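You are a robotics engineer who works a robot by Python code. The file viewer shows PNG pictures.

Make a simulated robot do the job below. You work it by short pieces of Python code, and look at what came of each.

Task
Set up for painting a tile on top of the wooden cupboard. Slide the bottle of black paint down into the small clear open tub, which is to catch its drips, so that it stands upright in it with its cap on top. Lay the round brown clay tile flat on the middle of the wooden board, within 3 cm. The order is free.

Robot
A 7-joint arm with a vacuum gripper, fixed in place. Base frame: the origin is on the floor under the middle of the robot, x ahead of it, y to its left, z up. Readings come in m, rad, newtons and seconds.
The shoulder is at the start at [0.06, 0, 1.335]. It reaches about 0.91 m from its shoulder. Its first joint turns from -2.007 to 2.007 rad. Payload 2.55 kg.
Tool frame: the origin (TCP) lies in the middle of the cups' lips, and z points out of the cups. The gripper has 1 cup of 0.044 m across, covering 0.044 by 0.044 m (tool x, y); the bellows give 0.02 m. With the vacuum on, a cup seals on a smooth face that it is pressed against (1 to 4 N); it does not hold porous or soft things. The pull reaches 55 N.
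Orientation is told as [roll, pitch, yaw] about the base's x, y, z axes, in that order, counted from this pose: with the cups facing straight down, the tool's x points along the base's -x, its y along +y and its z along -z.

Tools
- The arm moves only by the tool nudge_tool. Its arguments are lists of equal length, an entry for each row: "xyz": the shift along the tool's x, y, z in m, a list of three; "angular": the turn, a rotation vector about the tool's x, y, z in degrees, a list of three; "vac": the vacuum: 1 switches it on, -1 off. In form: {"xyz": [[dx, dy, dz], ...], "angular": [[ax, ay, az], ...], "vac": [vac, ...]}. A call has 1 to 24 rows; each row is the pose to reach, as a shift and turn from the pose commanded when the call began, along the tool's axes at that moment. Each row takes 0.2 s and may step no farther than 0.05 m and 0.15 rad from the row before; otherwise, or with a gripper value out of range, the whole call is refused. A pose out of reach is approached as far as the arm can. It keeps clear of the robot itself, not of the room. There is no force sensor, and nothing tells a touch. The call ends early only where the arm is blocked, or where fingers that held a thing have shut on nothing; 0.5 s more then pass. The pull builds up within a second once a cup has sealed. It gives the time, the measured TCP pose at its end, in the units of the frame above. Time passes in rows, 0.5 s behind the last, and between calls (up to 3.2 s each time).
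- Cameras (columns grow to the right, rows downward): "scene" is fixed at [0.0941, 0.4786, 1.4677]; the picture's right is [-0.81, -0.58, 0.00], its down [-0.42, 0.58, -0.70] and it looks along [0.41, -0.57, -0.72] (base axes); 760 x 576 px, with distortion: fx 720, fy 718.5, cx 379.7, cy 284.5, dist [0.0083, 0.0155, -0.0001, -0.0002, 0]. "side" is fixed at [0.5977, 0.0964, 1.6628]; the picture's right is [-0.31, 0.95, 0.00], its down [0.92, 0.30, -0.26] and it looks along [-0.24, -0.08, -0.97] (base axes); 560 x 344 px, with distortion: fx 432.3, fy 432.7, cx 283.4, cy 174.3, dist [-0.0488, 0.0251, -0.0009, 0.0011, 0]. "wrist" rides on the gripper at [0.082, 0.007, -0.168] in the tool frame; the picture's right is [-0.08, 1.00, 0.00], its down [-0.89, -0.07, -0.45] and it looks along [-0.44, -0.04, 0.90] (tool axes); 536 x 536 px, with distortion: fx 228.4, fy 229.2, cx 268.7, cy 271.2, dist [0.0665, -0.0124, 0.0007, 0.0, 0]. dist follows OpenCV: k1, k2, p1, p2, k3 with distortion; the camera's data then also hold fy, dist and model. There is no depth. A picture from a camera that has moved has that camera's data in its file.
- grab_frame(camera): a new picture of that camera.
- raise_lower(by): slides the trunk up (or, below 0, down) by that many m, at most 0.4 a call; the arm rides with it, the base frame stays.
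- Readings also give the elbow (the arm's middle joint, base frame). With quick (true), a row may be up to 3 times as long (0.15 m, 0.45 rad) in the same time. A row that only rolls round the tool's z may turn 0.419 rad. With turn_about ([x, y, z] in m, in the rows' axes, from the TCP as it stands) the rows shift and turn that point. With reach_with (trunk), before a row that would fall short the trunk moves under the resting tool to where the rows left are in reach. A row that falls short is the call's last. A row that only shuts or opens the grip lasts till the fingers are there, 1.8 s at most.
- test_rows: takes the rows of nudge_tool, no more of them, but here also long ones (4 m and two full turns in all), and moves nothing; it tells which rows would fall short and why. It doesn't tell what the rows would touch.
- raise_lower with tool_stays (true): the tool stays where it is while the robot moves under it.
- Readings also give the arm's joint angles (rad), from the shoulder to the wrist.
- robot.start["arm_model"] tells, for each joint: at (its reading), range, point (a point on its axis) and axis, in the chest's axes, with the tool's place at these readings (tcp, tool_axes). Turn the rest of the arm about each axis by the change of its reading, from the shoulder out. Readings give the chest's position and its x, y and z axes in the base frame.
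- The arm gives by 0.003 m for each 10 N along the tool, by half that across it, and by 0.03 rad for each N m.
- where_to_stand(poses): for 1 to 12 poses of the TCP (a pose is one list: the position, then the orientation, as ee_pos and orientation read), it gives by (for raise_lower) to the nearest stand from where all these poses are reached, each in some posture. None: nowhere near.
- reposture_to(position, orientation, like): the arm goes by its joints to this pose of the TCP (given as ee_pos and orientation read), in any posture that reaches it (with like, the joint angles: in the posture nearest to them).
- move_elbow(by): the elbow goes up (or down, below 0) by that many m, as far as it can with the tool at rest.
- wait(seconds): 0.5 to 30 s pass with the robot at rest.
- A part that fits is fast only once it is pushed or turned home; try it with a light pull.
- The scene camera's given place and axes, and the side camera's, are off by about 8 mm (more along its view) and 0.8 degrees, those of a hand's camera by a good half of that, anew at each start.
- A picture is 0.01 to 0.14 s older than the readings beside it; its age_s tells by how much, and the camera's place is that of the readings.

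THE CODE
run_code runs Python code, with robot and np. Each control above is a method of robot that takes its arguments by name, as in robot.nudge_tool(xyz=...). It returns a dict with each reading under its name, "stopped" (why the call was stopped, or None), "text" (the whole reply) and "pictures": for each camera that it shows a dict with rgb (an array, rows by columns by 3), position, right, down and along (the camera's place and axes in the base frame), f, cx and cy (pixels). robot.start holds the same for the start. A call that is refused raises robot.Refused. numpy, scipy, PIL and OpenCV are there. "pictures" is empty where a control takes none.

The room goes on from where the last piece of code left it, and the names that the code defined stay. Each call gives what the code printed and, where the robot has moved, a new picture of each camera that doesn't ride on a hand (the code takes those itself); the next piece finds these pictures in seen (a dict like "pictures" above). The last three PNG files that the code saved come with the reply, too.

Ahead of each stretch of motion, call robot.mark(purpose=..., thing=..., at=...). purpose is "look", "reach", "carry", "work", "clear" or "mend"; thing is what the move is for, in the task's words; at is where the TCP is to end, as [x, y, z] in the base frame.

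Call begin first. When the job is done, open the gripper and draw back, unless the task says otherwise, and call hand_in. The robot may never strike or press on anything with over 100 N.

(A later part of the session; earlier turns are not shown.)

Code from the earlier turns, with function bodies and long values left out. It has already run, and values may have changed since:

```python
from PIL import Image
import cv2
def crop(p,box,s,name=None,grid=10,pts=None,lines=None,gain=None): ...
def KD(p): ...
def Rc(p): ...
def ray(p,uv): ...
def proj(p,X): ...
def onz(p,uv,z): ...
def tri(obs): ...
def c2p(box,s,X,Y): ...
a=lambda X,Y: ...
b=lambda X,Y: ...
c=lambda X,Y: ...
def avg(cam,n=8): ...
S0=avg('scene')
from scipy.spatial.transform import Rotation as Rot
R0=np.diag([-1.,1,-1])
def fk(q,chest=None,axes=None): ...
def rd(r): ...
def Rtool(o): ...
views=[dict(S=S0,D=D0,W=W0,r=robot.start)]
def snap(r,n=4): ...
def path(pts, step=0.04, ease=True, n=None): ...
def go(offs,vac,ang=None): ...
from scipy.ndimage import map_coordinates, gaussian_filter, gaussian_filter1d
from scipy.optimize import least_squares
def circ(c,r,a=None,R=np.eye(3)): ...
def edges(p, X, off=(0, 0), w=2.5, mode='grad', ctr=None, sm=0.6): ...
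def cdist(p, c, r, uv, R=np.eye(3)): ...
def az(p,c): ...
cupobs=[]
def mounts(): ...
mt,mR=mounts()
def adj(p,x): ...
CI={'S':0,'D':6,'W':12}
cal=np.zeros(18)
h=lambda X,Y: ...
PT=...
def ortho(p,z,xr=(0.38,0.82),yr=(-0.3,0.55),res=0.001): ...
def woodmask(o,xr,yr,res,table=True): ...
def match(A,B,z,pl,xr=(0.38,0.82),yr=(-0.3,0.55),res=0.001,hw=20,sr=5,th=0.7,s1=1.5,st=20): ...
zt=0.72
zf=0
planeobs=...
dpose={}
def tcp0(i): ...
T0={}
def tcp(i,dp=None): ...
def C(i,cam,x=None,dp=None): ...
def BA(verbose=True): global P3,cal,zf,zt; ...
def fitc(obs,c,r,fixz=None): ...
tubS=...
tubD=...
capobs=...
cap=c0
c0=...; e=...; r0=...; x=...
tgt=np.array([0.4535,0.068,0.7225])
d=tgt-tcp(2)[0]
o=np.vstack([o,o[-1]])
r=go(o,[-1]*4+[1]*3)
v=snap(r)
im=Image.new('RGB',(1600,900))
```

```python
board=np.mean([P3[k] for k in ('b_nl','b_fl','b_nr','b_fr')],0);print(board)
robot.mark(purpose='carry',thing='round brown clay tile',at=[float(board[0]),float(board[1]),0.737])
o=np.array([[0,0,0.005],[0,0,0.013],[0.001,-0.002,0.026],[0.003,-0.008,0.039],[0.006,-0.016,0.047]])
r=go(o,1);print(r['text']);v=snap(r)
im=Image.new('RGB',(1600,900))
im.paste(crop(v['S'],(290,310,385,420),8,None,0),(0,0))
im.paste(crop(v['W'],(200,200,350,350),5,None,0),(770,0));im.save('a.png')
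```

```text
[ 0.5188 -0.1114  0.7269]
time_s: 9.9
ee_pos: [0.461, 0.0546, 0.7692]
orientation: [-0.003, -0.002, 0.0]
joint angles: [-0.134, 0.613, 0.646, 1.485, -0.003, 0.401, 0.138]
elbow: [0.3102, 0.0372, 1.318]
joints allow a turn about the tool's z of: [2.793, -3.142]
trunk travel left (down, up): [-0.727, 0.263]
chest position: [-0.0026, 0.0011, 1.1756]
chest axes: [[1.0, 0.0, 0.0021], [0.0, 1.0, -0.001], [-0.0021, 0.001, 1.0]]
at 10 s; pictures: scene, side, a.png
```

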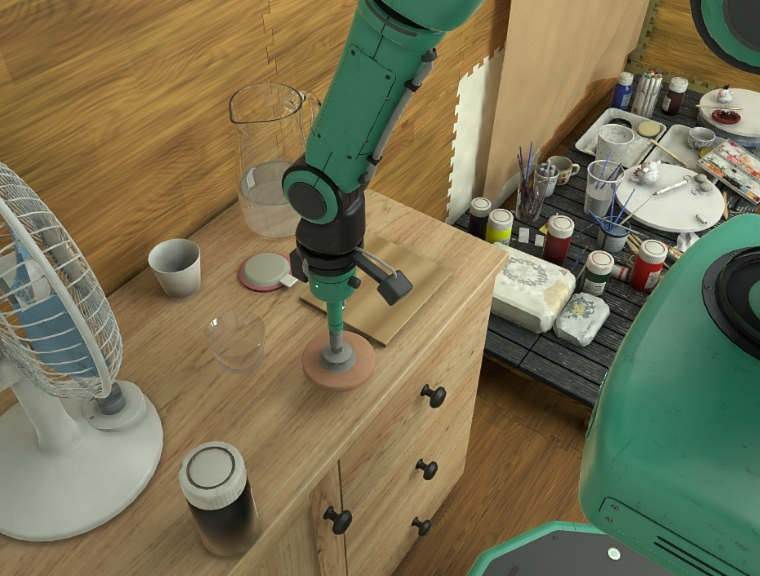

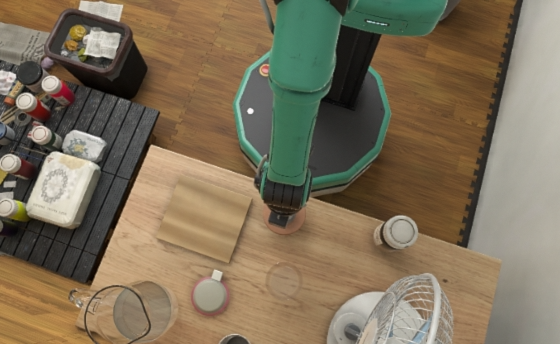

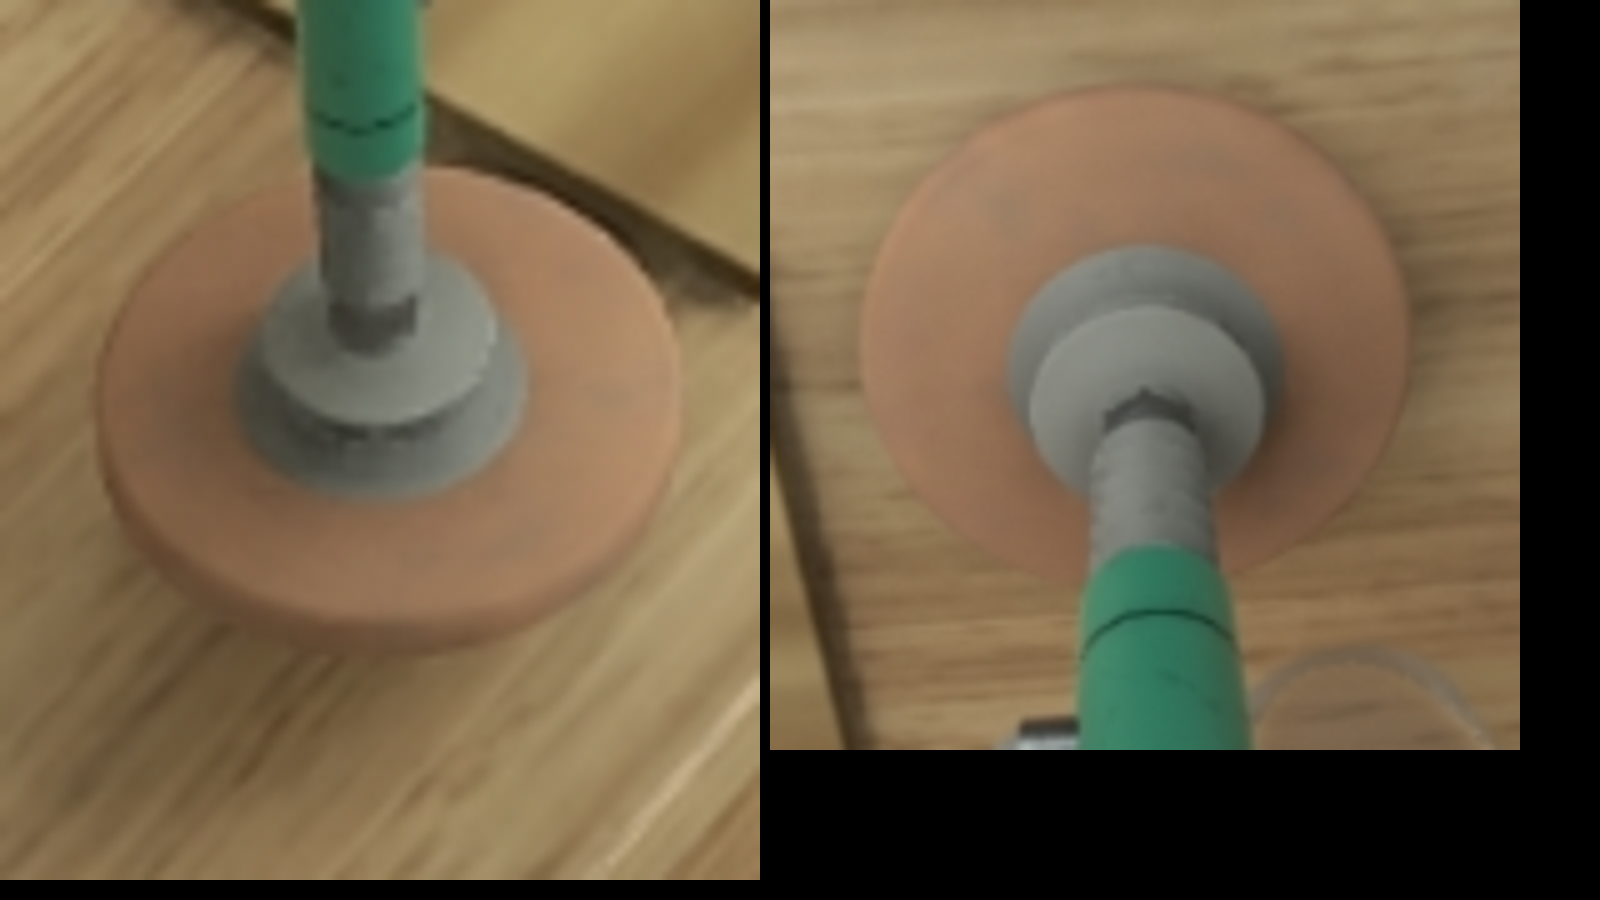

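```python
tgt=np.array([board[0]+0.0005,board[1]+0.001,0.7355])
d=tgt-tcp(4)[0]
o=path([[0,0,0],[d[0]*0.5,d[1]*0.5,0.025],[d[0],d[1],0.025],[d[0],d[1],0.0],d+[0,0,0.006]],n=8)
o=np.vstack([o,d+[0,0,0.002],d])
r=go(o,1);print(r['text']);v=snap(r)
im=Image.new('RGB',(1600,900))
im.paste(crop(v['S'],(290,210,460,360),5,None,0),(0,0))
im.paste(crop(v['W'],(100,100,536,436),2,None,0),(770,0));im.save('a.png')
```

```text
time_s: 12.0
ee_pos: [0.5193, -0.1103, 0.7387]
orientation: [-0.003, 0.001, 0.0]
joint angles: [0.236, 0.892, 0.527, 1.183, -0.002, 0.545, -0.236]
elbow: [0.3331, -0.066, 1.2627]
joints allow a turn about the tool's z of: [3.142, -2.618]
trunk travel left (down, up): [-0.727, 0.263]
chest position: [-0.0037, 0.0019, 1.1769]
chest axes: [[1.0, 0.0, 0.0032], [0.0, 1.0, -0.0016], [-0.0032, 0.0016, 1.0]]
at 12 s; pictures: scene, side, a.png
```

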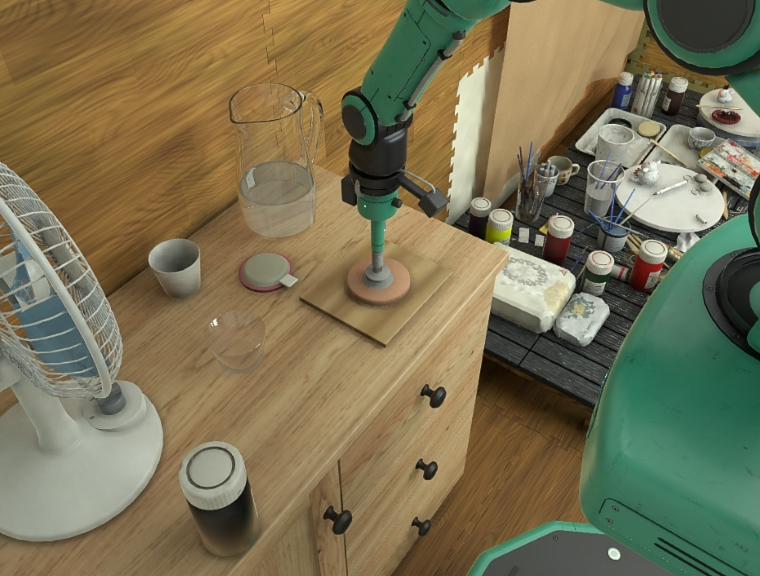

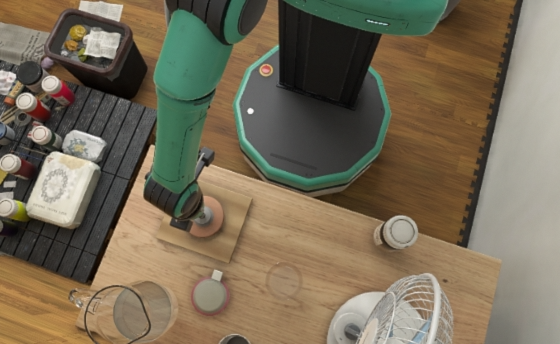

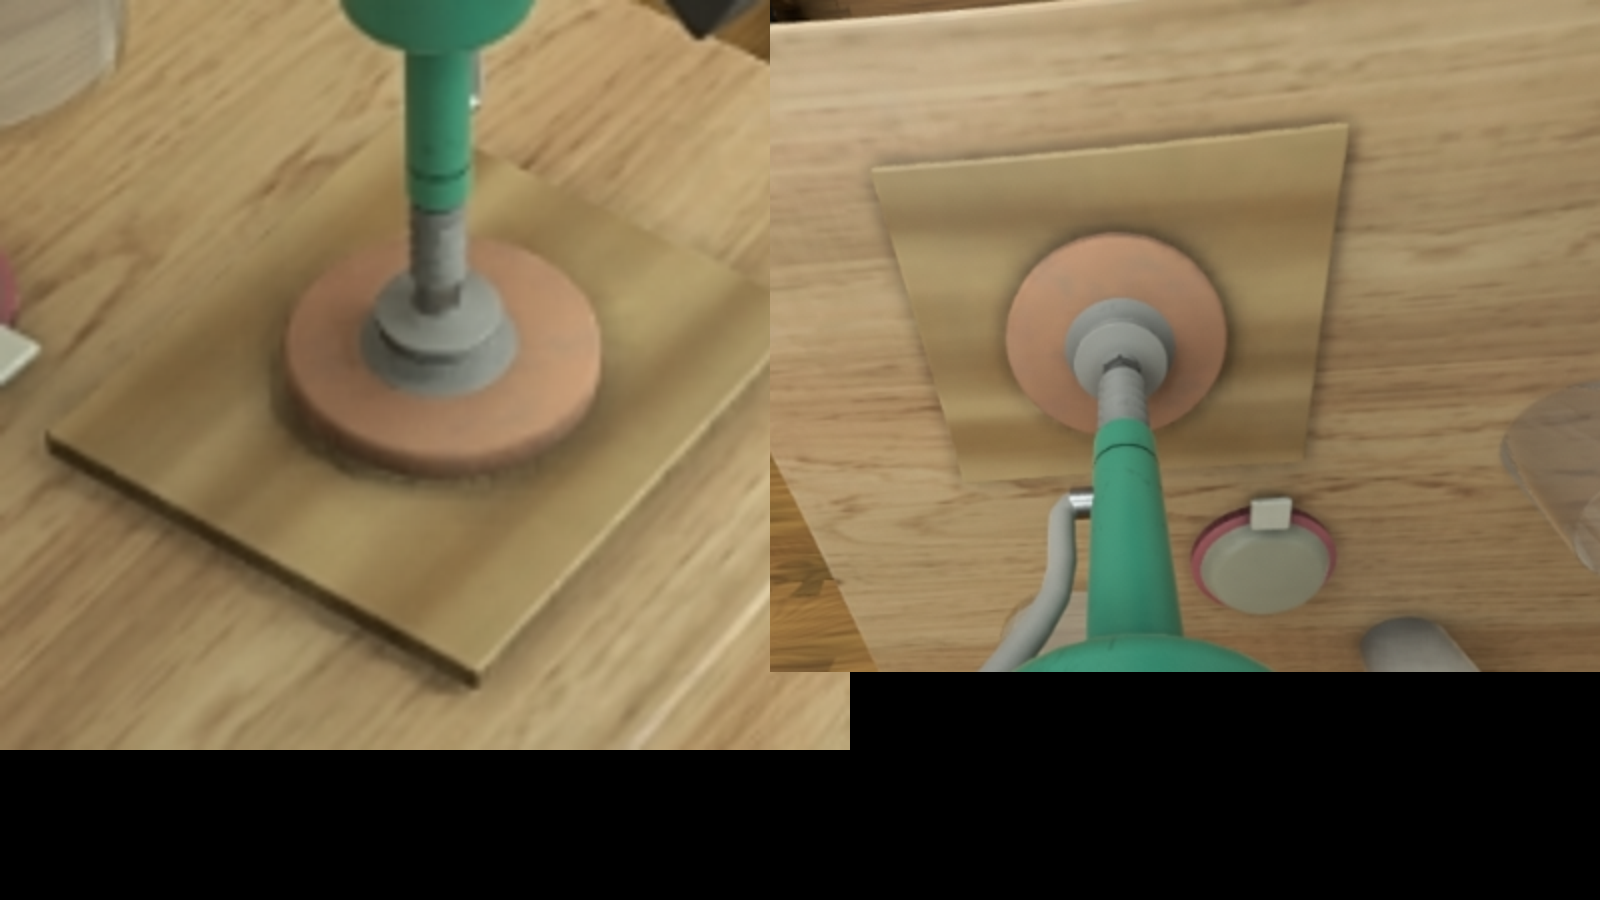

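```python
fS=np.array([c2p((0,140),3,*q) for q in [(5,200),(60,275),(130,375),(200,480),(260,580),(300,665),(320,735),(312,765)]])
fD=np.array([c2p((320,200),7,*q) for q in [(710,525),(755,520),(790,545),(815,610),(823,690),(815,800),(795,920),(778,1000)]])
def fanc(x):
    R=Rot.from_euler('xz',[np.pi/2+x[4],x[5]]).as_matrix();return circ(x[:3],x[3],np.arange(0,360,.25),R)
def f(x):
    P=fanc(x);o=[]
    for cm,uv in (('S',fS),('D',fD)):
        q=proj(C(0,cm),P);o+=list(np.linalg.norm(q[None]-uv[:,None],axis=2).min(1))
    return np.array(o)
s=least_squares(f,[.66,.3,1.0,.15,0,0],x_scale=[.01]*4+[.1,.1],diff_step=1e-3);print(s.x,s.fun)
FP=fanc(s.x);print('min x',FP[FP[:,0].argmin()],'top',FP[FP[:,2].argmax()])
im=Image.new('RGB',(1600,1000))
t=tcp(2)[0]
pts=[t+[x,0,z] for x in (0.03,0.04,0.05,0.06,0.07,-0.08,-0.1,-0.12) for z in (0.14,0.17,0.2)]
im.paste(crop(views[2]['S'],(260,130,430,380),4,None,0,pts=proj(C(2,'S'),np.r_[pts,circ(t+[0,0,.273],.05)])),(0,0))
im.paste(crop(views[2]['D'],(250,130,350,250),8,None,0,pts=proj(C(2,'D'),np.r_[pts,circ(t+[0,0,.273],.05)])),(700,0));im.save('a.png')
```

```text
[ 0.6429  0.282   0.9846  0.1309 -0.0026 -0.1379] [0.7194 0.4805 0.8078 0.3304 0.3849 0.0332 0.6879 0.1105 1.0856 0.6109
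 0.2574 0.6208 0.3969 0.3026 0.073  0.5331]
min x [0.5132 0.2999 0.9846] top [0.6429 0.2823 1.1155]
at 12 s; pictures: a.png
```

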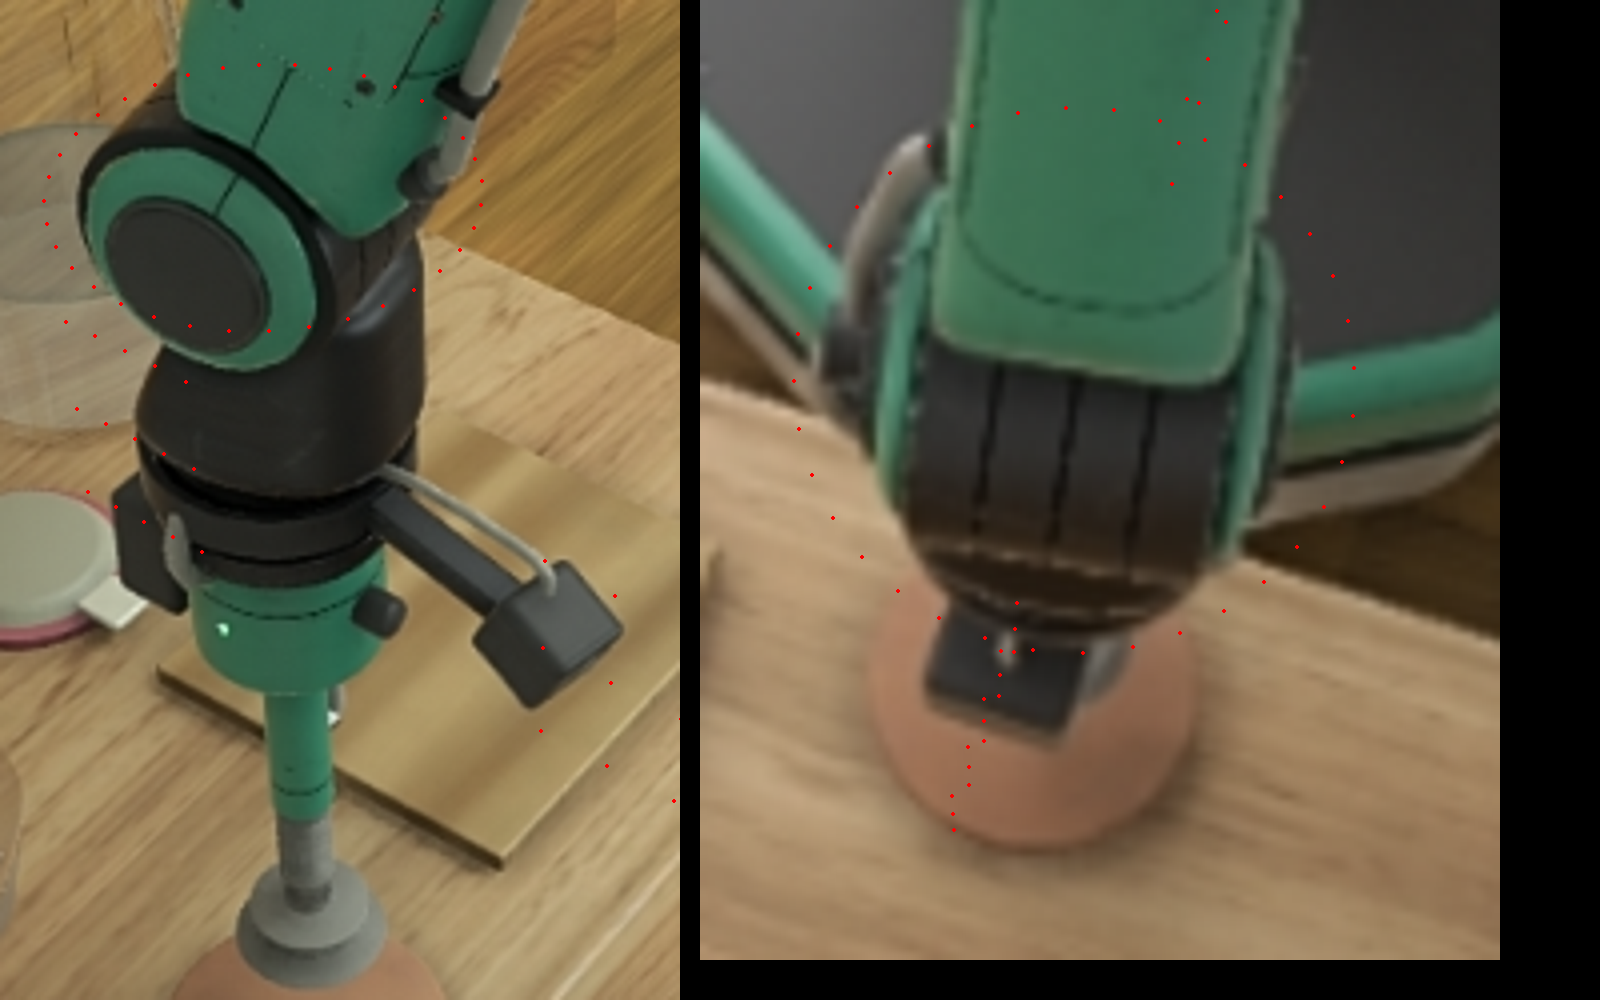

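```python
robot.mark(purpose='clear',thing='round brown clay tile',at=[0.517,-0.105,0.79])
r=go([[0,0,0],[0,0,0.001],[0,0,0.003],[0,0,0.012],[0,0.001,0.03],[-0.002,0.005,0.055]],-1);print(rd(r));v=snap(r)
Wc=v['W'];tp=proj(C(-1,'S'),[board+[-0.025,0.025,0.011]])[0].astype(int);col=v['S']['f32'][tp[1],tp[0]];print(col)
crop(v['S'],(290,190,460,360),5,'b.png',0)
if col[0]>col[1]*1.25:
    tgt=np.array([cap[0],cap[1],0.885])
    robot.mark(purpose='reach',thing='bottle of black paint',at=[float(cap[0]),float(cap[1]),0.85])
    d=tgt-tcp(len(views)-1)[0]
    o=path([[0,0,0],[d[0]*0.3,0.03,0.10],[d[0],d[1]*0.6,d[2]+0.05],[d[0],d[1]*0.97,d[2]+0.04],d],0.045)
    r=go(o,-1);print(r['text']);v=snap(r,6)
    Image.fromarray(v['W']['rgb']).resize((1072,1072),Image.LANCZOS).save('a.png')
```

```text
{'time_s': 14.9, 'ee_pos': [0.5161, -0.1071, 0.7883], 'orientation': [-0.003, 0.001, 0.0], 'joint angles': [0.23, 0.724, 0.532, 1.302, -0.003, 0.583, -0.227], 'chest position': [0.0016, 0.0005, 1.1749], 'stopped': None}
[163.   128.75  98.  ]
time_s: 18.3
ee_pos: [0.434, 0.2782, 0.887]
orientation: [-0.003, 0.002, -0.001]
joint angles: [-0.635, 0.501, 0.48, 1.421, 0.0, 0.74, 0.635]
elbow: [0.2435, 0.1344, 1.371]
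joints allow a turn about the tool's z of: [2.269, -3.491]
trunk travel left (down, up): [-0.727, 0.263]
chest position: [0.0017, 0.0028, 1.1754]
chest axes: [[1.0, 0.0, -0.0007], [0.0, 1.0, -0.0021], [0.0007, 0.0021, 1.0]]
at 18 s; pictures: scene, side, b.png, a.png
```

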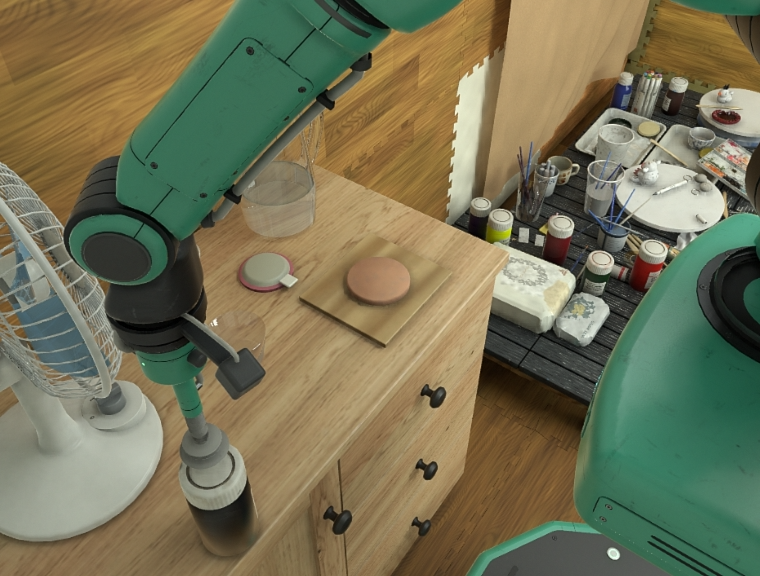

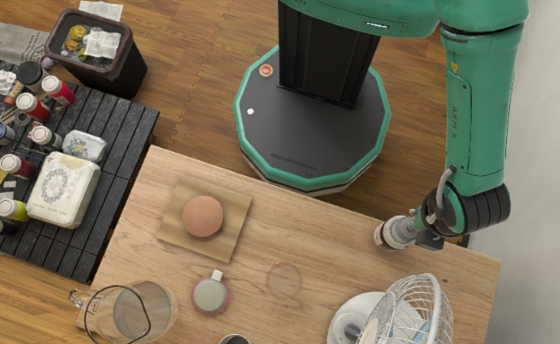

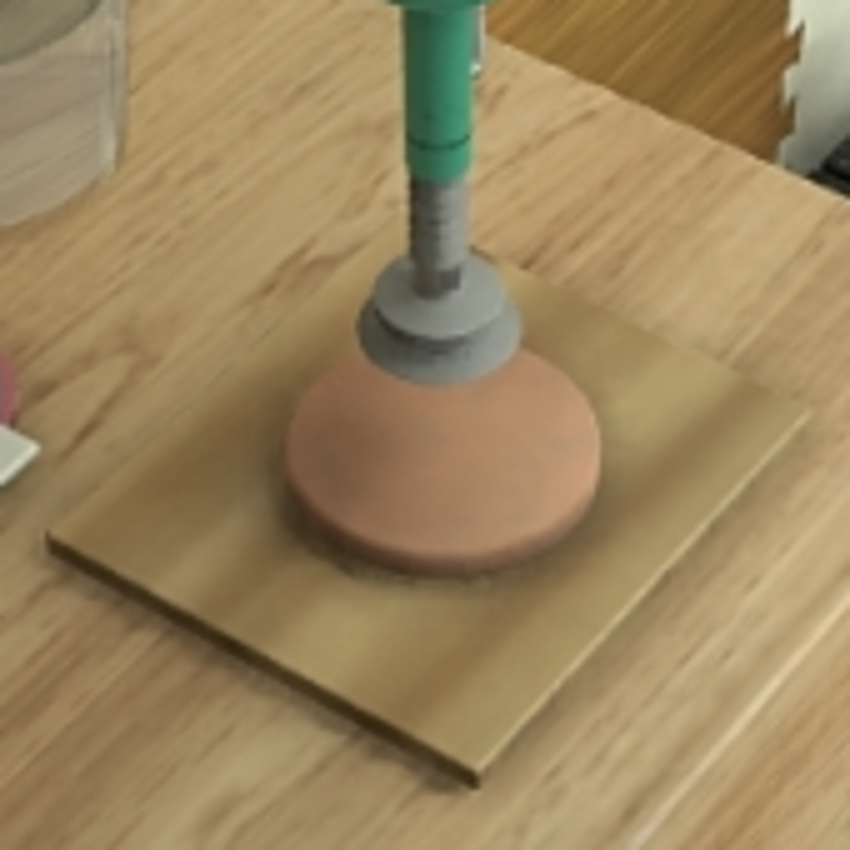

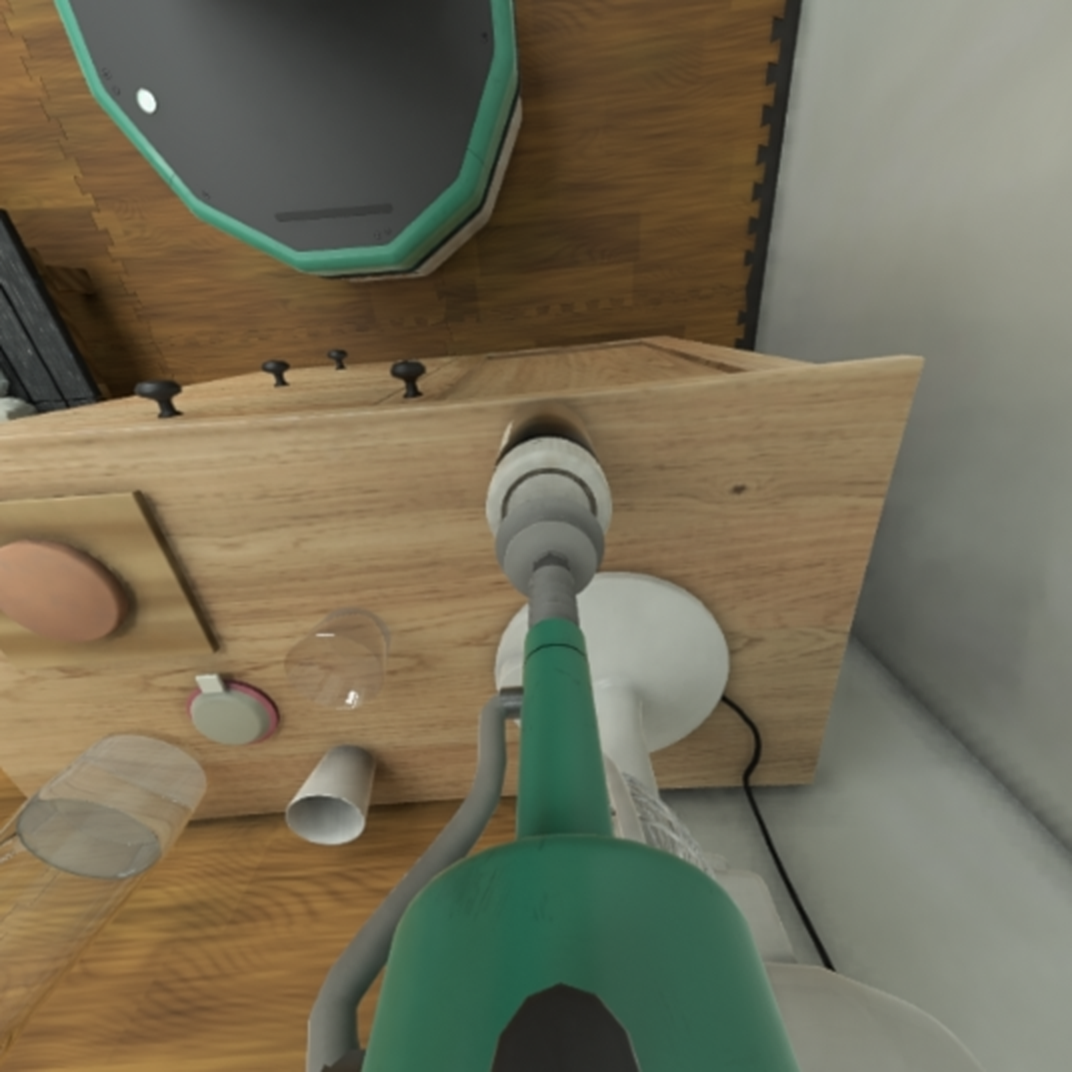

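```python
print(len(views))
for i,cam,half in [(4,'S',85),(6,'S',85),(7,'S',80),(6,'D',80),(7,'W',95)]:
    if i==4: continue
    p=C(i,cam);c0=tcp(i)[0]
    uv,st=edges(p,circ(c0,0.022,az(p,c0)+np.linspace(-half,half,19)),w=2);cupobs.append((i,cam,uv));print(i,cam,np.round(cdist(p,c0,0.0223,uv),1))
PT['led'].append((7,'W',h(147,101)))
print([match(A,B,zt,0) for A,B in [((0,'S'),(4,'W')),((0,'S'),(5,'W')),((0,'S'),(6,'W')),((0,'S'),(7,'W')),((0,'D'),(7,'W')),((0,'S'),(3,'W'))]])
print([match(A,B,zf,1,(-0.5,0.6),(-1.0,0.7),0.003,hw=14,st=20,s1=1.2) for A,B in [((0,'D'),(7,'W')),((0,'D'),(6,'W')),((0,'D'),(4,'W'))]])
BA()
print('tub',fitc([(0,'S',tubS),(0,'D',tubD)],[.59,.096,.77],.038))
print('cap SD',fitc(capobs,cap,.0215))
uv=edges(C(7,'W'),circ(cap,.0215,180+np.linspace(-75,75,19)),w=2,mode='dark')[0]
x,e=fitc(capobs+[(7,'W',uv)],cap,.0215);print('cap',x,e);cap=x[:3]
im=Image.new('RGB',(1700,1000))
pts=np.vstack([circ(cap,.0215),circ(cap-[0,0,.003],.0305),circ([*cap[:2],zt+0.003],.031),circ([*cap[:2],zt+0.06],.031)])
im.paste(crop(S0,(165,430,275,570),7,None,0,pts=proj(C(0,'S'),pts)),(0,0))
im.paste(crop(views[7]['W'],(230,190,320,290),10,None,0,pts=proj(C(7,'W'),pts)),(780,0));im.save('a.png')
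```

```text
8
6 S [ 0.4  0.4  0.2  0.1  0.2  0.2 -0.  -0.  -0.2 -0.2 -0.1 -0.  -0.2 -0.1
 -0.3 -0.4 -0.5 -0.5 -0.5]
7 S [ 1.5  1.8  1.5  1.6  1.5  1.1  0.8  0.3  0.3  0.3  0.2  0.2  0.2  0.1
 -0.6 -1.2 -1.7 -1.3 -1.1]
6 D [ 0.3  0.4  0.4  0.4  0.4  0.2  0.2  0.2  0.1  0.  -0.1 -0.1 -0.1 -0.2
 -0.2 -0.2 -0.4 -0.4 -0.3]
7 W [-0.1 -0.  -0.  -0.1 -1.6 -1.6 -0.1 -1.6 -0.1  0.3  0.4 -0.3 -0.  -1.6
 -1.6  0.1  0.3  0.2  0.1]
[23, 29, 28, 23, 29, 14]
[19, 7, 13]
[ 0.     -0.0017  0.008  -0.002  -0.      0.0029  0.0043 -0.0027  0.0046
  0.0142  0.0035  0.0052 -0.0043 -0.0025 -0.0001  0.0018  0.0047 -0.0051
  0.7199 -0.0015  0.0224  0.0001]
sd [0.0012 0.0007 0.0014 0.0005 0.0013 0.0013 0.0007 0.0008 0.0014 0.0008
 0.0007 0.0016 0.0002 0.0003 0.0006 0.001  0.001  0.0016 0.0007 0.0017
 0.0001 0.0005]
{'prior': (22, 0.63), 'dp': (48, 0.5), 'cup': (209, 0.42), 'pt': (76, 0.51), '0S-0D-0': (72, 0.18), '0S-0W-0': (28, 0.29), '0S-1W-0': (26, 0.21), '0S-2W-0': (48, 0.19), '2W-0D-0': (62, 0.3), '0S-0D-1': (16, 0.18), '0D-0W-1': (94, 0.79), '0D-1W-1': (66, 0.62), '0D-2W-1': (30, 0.68), '0S-2W-1': (34, 0.64), '0S-1W-1': (48, 0.37), '0S-4W-0': (46, 1.9), '0S-5W-0': (58, 0.2), '0S-6W-0': (56, 0.38), '0S-7W-0': (46, 0.37), '0D-7W-0': (58, 0.19), '0S-3W-0': (28, 0.46), '0D-7W-1': (38, 0.34), '0D-6W-1': (14, 1.65), '0D-4W-1': (26, 1.0)}
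{'b_nl': array([ 0.4456, -0.0262,  0.7269]), 'b_fl': array([ 0.5937, -0.0267,  0.7283]), 'b_nr': array([ 0.4468, -0.1953,  0.7268]), 'b_fr': array([ 0.5918, -0.1967,  0.7262]), 'tab1': array([ 0.616 , -0.0503,  0.7292]), 'tab2': array([ 0.6153, -0.0303,  0.7305]), 'corner': array([ 0.4001, -0.289 ,  0.7174]), 'led': array([ 0.0821, -0.2   ,  0.2493]), 'estop': array([-0.0855, -0.2   ,  0.2477])}
0 [ 0.0011  0.0001  0.0006 -0.0012 -0.0004 -0.0008] [ 0.3319 -0.2258  1.0868] [-0.0022 -0.0008 -0.0004]
1 [-0.0002 -0.0004 -0.0001  0.0003  0.0009 -0.0001] [ 0.332  -0.2254  0.9273] [-0.0028 -0.0009 -0.0003]
2 [ 0.0004  0.0004  0.0004  0.0005 -0.0009 -0.    ] [0.4484 0.0687 0.7856] [-0.0024  0.0003 -0.0003]
3 [-0.     -0.0004 -0.0005 -0.0002  0.     -0.0004] [0.4536 0.0694 0.7301] [-0.0027  0.0008 -0.0004]
4 [-0.0004  0.0003 -0.0007  0.0001  0.0003 -0.0004] [0.4605 0.055  0.7685] [-0.0039 -0.002  -0.0001]
5 [-0.0005  0.0002  0.0001  0.001   0.0004  0.0007] [ 0.5187 -0.1101  0.7391] [-0.0032  0.0013  0.0001]
6 [-0.0001  0.0002  0.0004 -0.0004 -0.      0.    ] [ 0.516  -0.1065  0.7891] [-0.0034  0.0012  0.0007]
7 [ 0.0002 -0.0006 -0.0002 -0.0002 -0.0004  0.0009] [0.4344 0.2779 0.8866] [-0.0049  0.001   0.0003]
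tub (array([0.5908, 0.097 , 0.7697, 0.0378]), 0.2)
cap SD (array([0.4345, 0.278 , 0.8511, 0.0216]), 0.15)
cap [0.4346 0.278  0.8511 0.0215] 0.15
at 18 s; pictures: a.png
```

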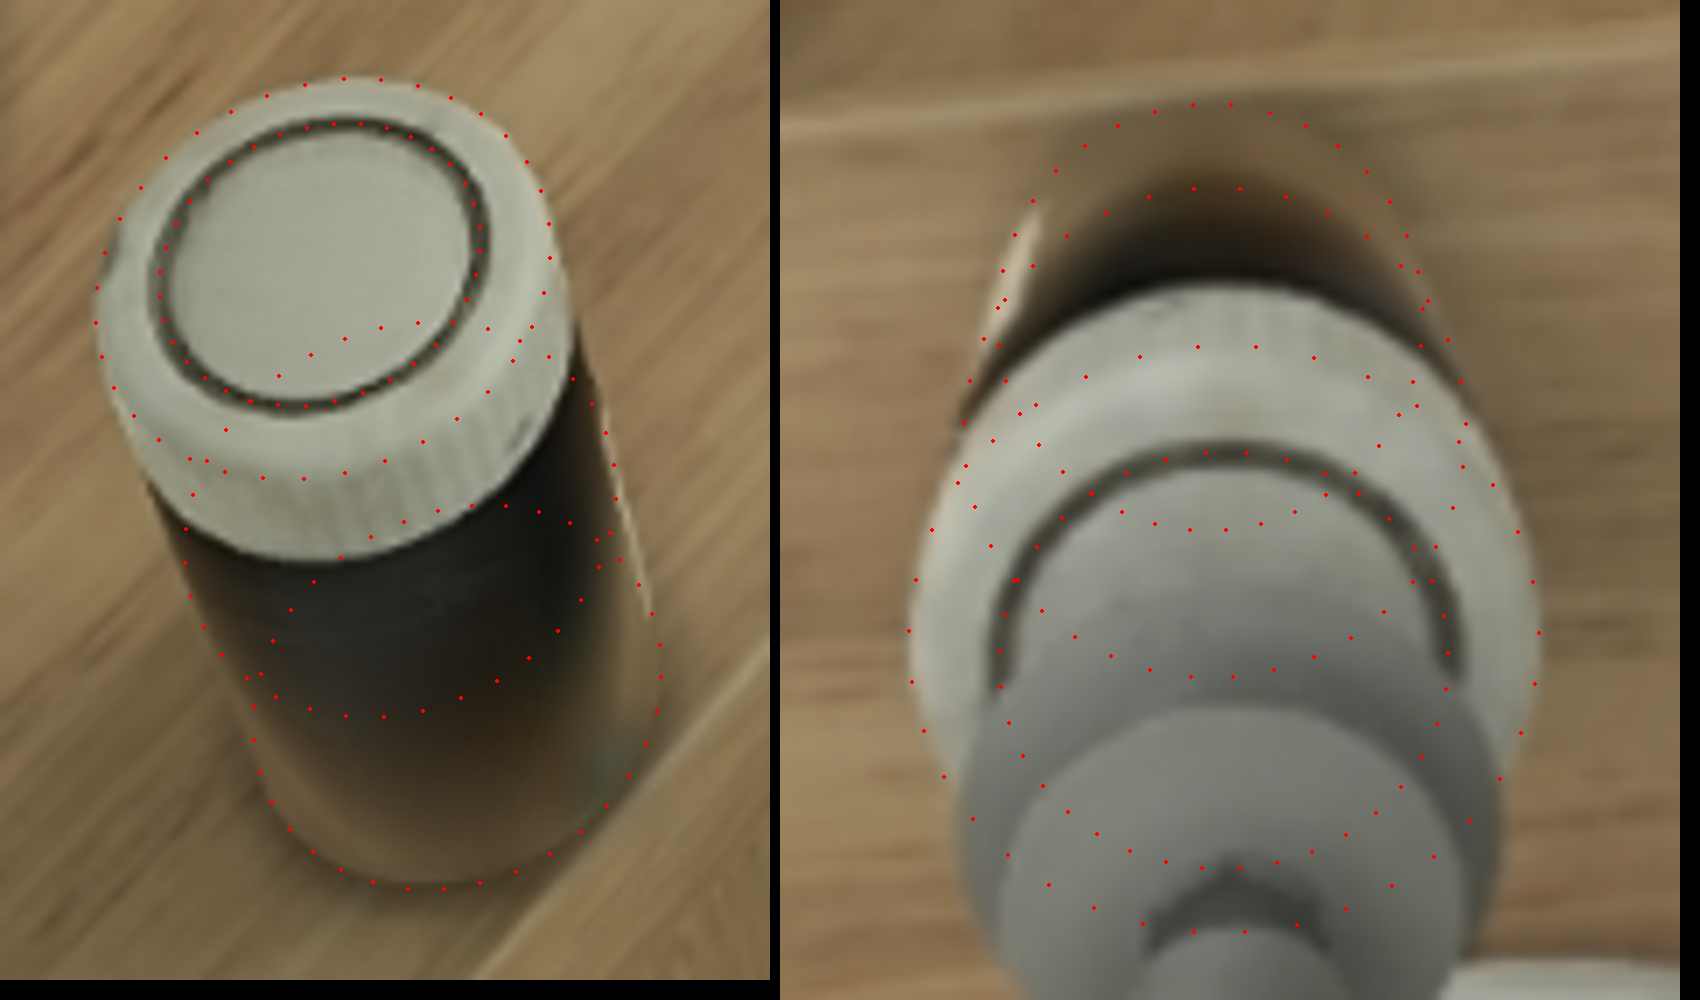

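```python
tgt=np.array([cap[0],cap[1],0.8475])
robot.mark(purpose='reach',thing='bottle of black paint',at=tgt.tolist())
d=tgt-tcp(7)[0];print(d)
o=np.array([d*[1,1,f] for f in (0.22,0.55,0.8,0.93,1,1)])
r=go(o,[-1]*3+[1]*3);print(r['text']);v=snap(r);print(tcp(8))
im=Image.new('RGB',(1600,1000))
im.paste(crop(v['S'],(165,410,275,570),6,None,0,pts=proj(C(0,'S'),pts)),(0,0))
im.paste(crop(v['W'],(225,200,325,320),8,None,0,pts=proj(C(8,'W'),pts)),(700,0));im.save('a.png')
tub=np.array([0.5908,0.097,0.7697])
tp=np.vstack([circ(tub,.0378),circ([*tub[:2],zt],.032)])
im=Image.new('RGB',(1650,1100));k=0
for i,cm in [(0,'S'),(0,'D'),(7,'W'),(4,'W'),(1,'W'),(6,'W')]:
    p=C(i,cm);q=proj(p,tp);c0=((q.max(0)+q.min(0))/2).astype(int);hh=int(np.ptp(q,axis=0).max()/2+6);s=550//(2*hh)
    im.paste(crop(p,(c0[0]-hh,c0[1]-hh,min(c0[0]+hh,536),c0[1]+hh),s,None,0,pts=q,gain=2.5),((k%3)*550,(k//3)*550));k+=1
im.save('b.png')
```

```text
[ 0.0002  0.0001 -0.0391]
time_s: 19.6
ee_pos: [0.4329, 0.2769, 0.8508]
orientation: [0.0, -0.002, 0.0]
joint angles: [-0.635, 0.579, 0.506, 1.384, 0.0, 0.67, 0.635]
elbow: [0.2562, 0.1423, 1.3469]
joints allow a turn about the tool's z of: [2.269, -3.491]
trunk travel left (down, up): [-0.727, 0.263]
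chest position: [-0.002, 0.0003, 1.1759]
chest axes: [[1.0, 0.0, 0.0019], [0.0, 1.0, -0.0002], [-0.0019, 0.0002, 1.0]]
(array([0.4326, 0.2768, 0.8508]), array([[-1.    , -0.0006,  0.0023],
       [-0.0006,  1.    , -0.0006],
       [-0.0023, -0.0006, -1.    ]]))
at 20 s; pictures: scene, side, a.png, b.png
```

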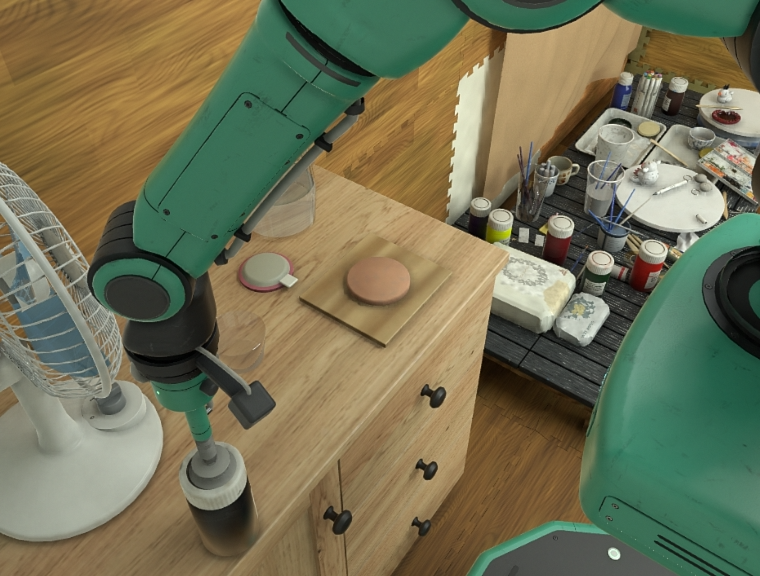

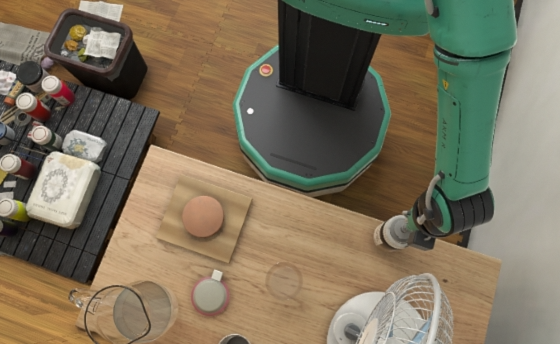

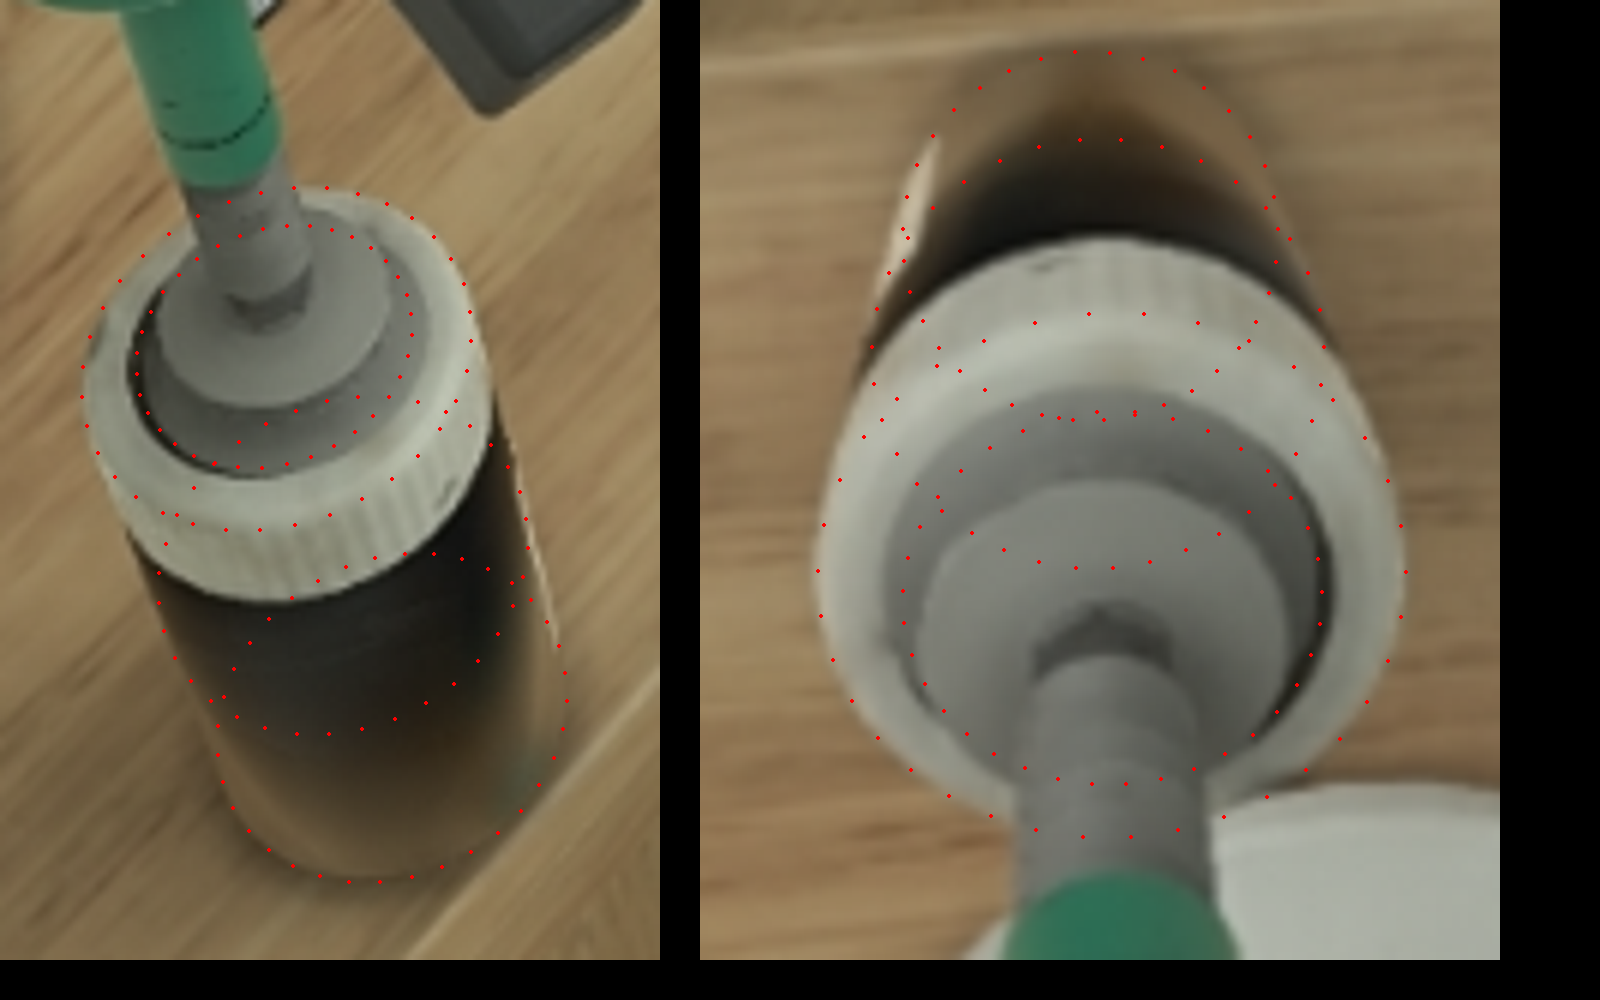

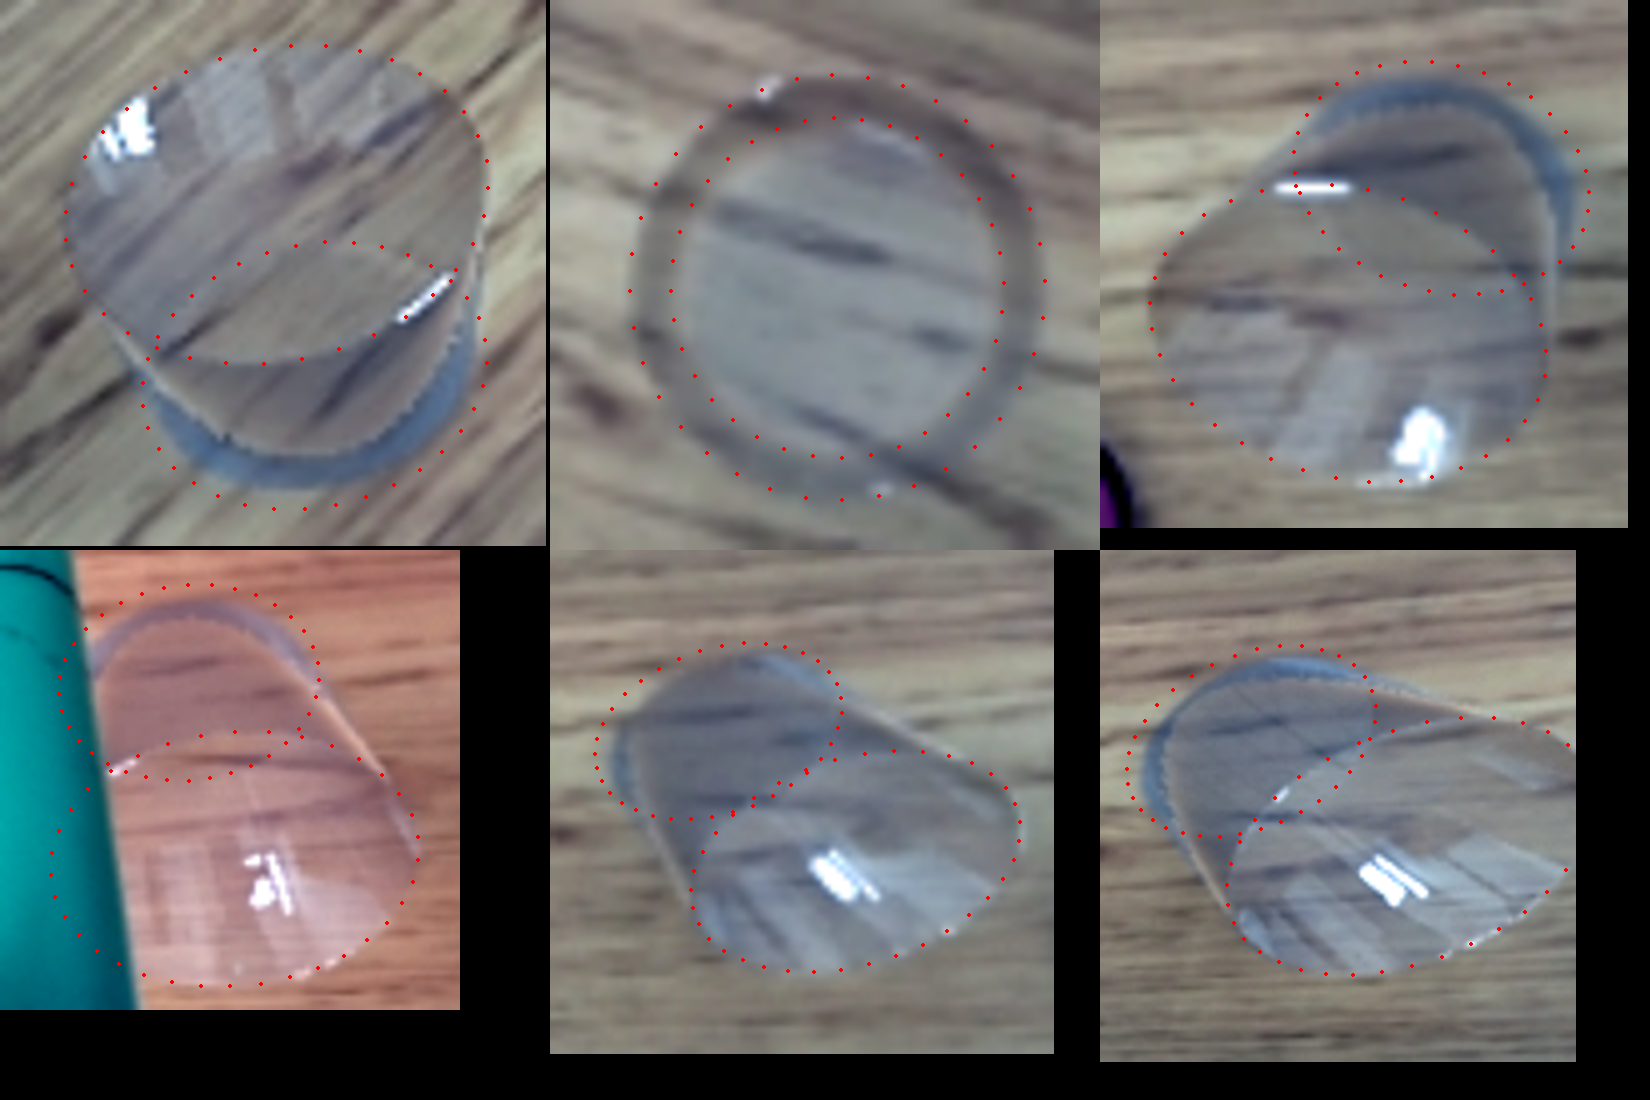

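```python
robot.mark(purpose='carry',thing='bottle of black paint',at=[0.589,0.096,0.854])
o=np.array([[0,0,0.004],[0,0,0.012],[0,0,0.026],[0,-0.001,0.042],[0,-0.004,0.055],[0,-0.008,0.063]])
r=go(o,1);print(r['text']);v=snap(r);print(tcp(9))
t8,R8=tcp(8);bt=(pts-t8)@R8
def bpts(i): t,R=tcp(i);return t+bt@R.T
im=Image.new('RGB',(1600,1000))
im.paste(crop(v['S'],(155,380,275,545),6,None,0,pts=proj(C(0,'S'),bpts(9))),(0,0))
im.paste(crop(v['W'],(225,195,325,320),8,None,0,pts=proj(C(9,'W'),bpts(9))),(740,0));im.save('a.png')
```

```text
time_s: 21.2
ee_pos: [0.4332, 0.2686, 0.9112]
orientation: [-0.002, -0.002, 0.002]
joint angles: [-0.623, 0.447, 0.469, 1.45, 0.0, 0.777, 0.621]
elbow: [0.2342, 0.1235, 1.3856]
joints allow a turn about the tool's z of: [2.269, -3.491]
trunk travel left (down, up): [-0.727, 0.263]
chest position: [-0.0016, 0.0006, 1.1758]
chest axes: [[1.0, 0.0, 0.0016], [0.0, 1.0, -0.0004], [-0.0016, 0.0004, 1.0]]
(array([0.433 , 0.2683, 0.9107]), array([[-1.    , -0.0025,  0.0017],
       [-0.0025,  1.    , -0.0033],
       [-0.0016, -0.0033, -1.    ]]))
at 21 s; pictures: scene, side, a.png
```

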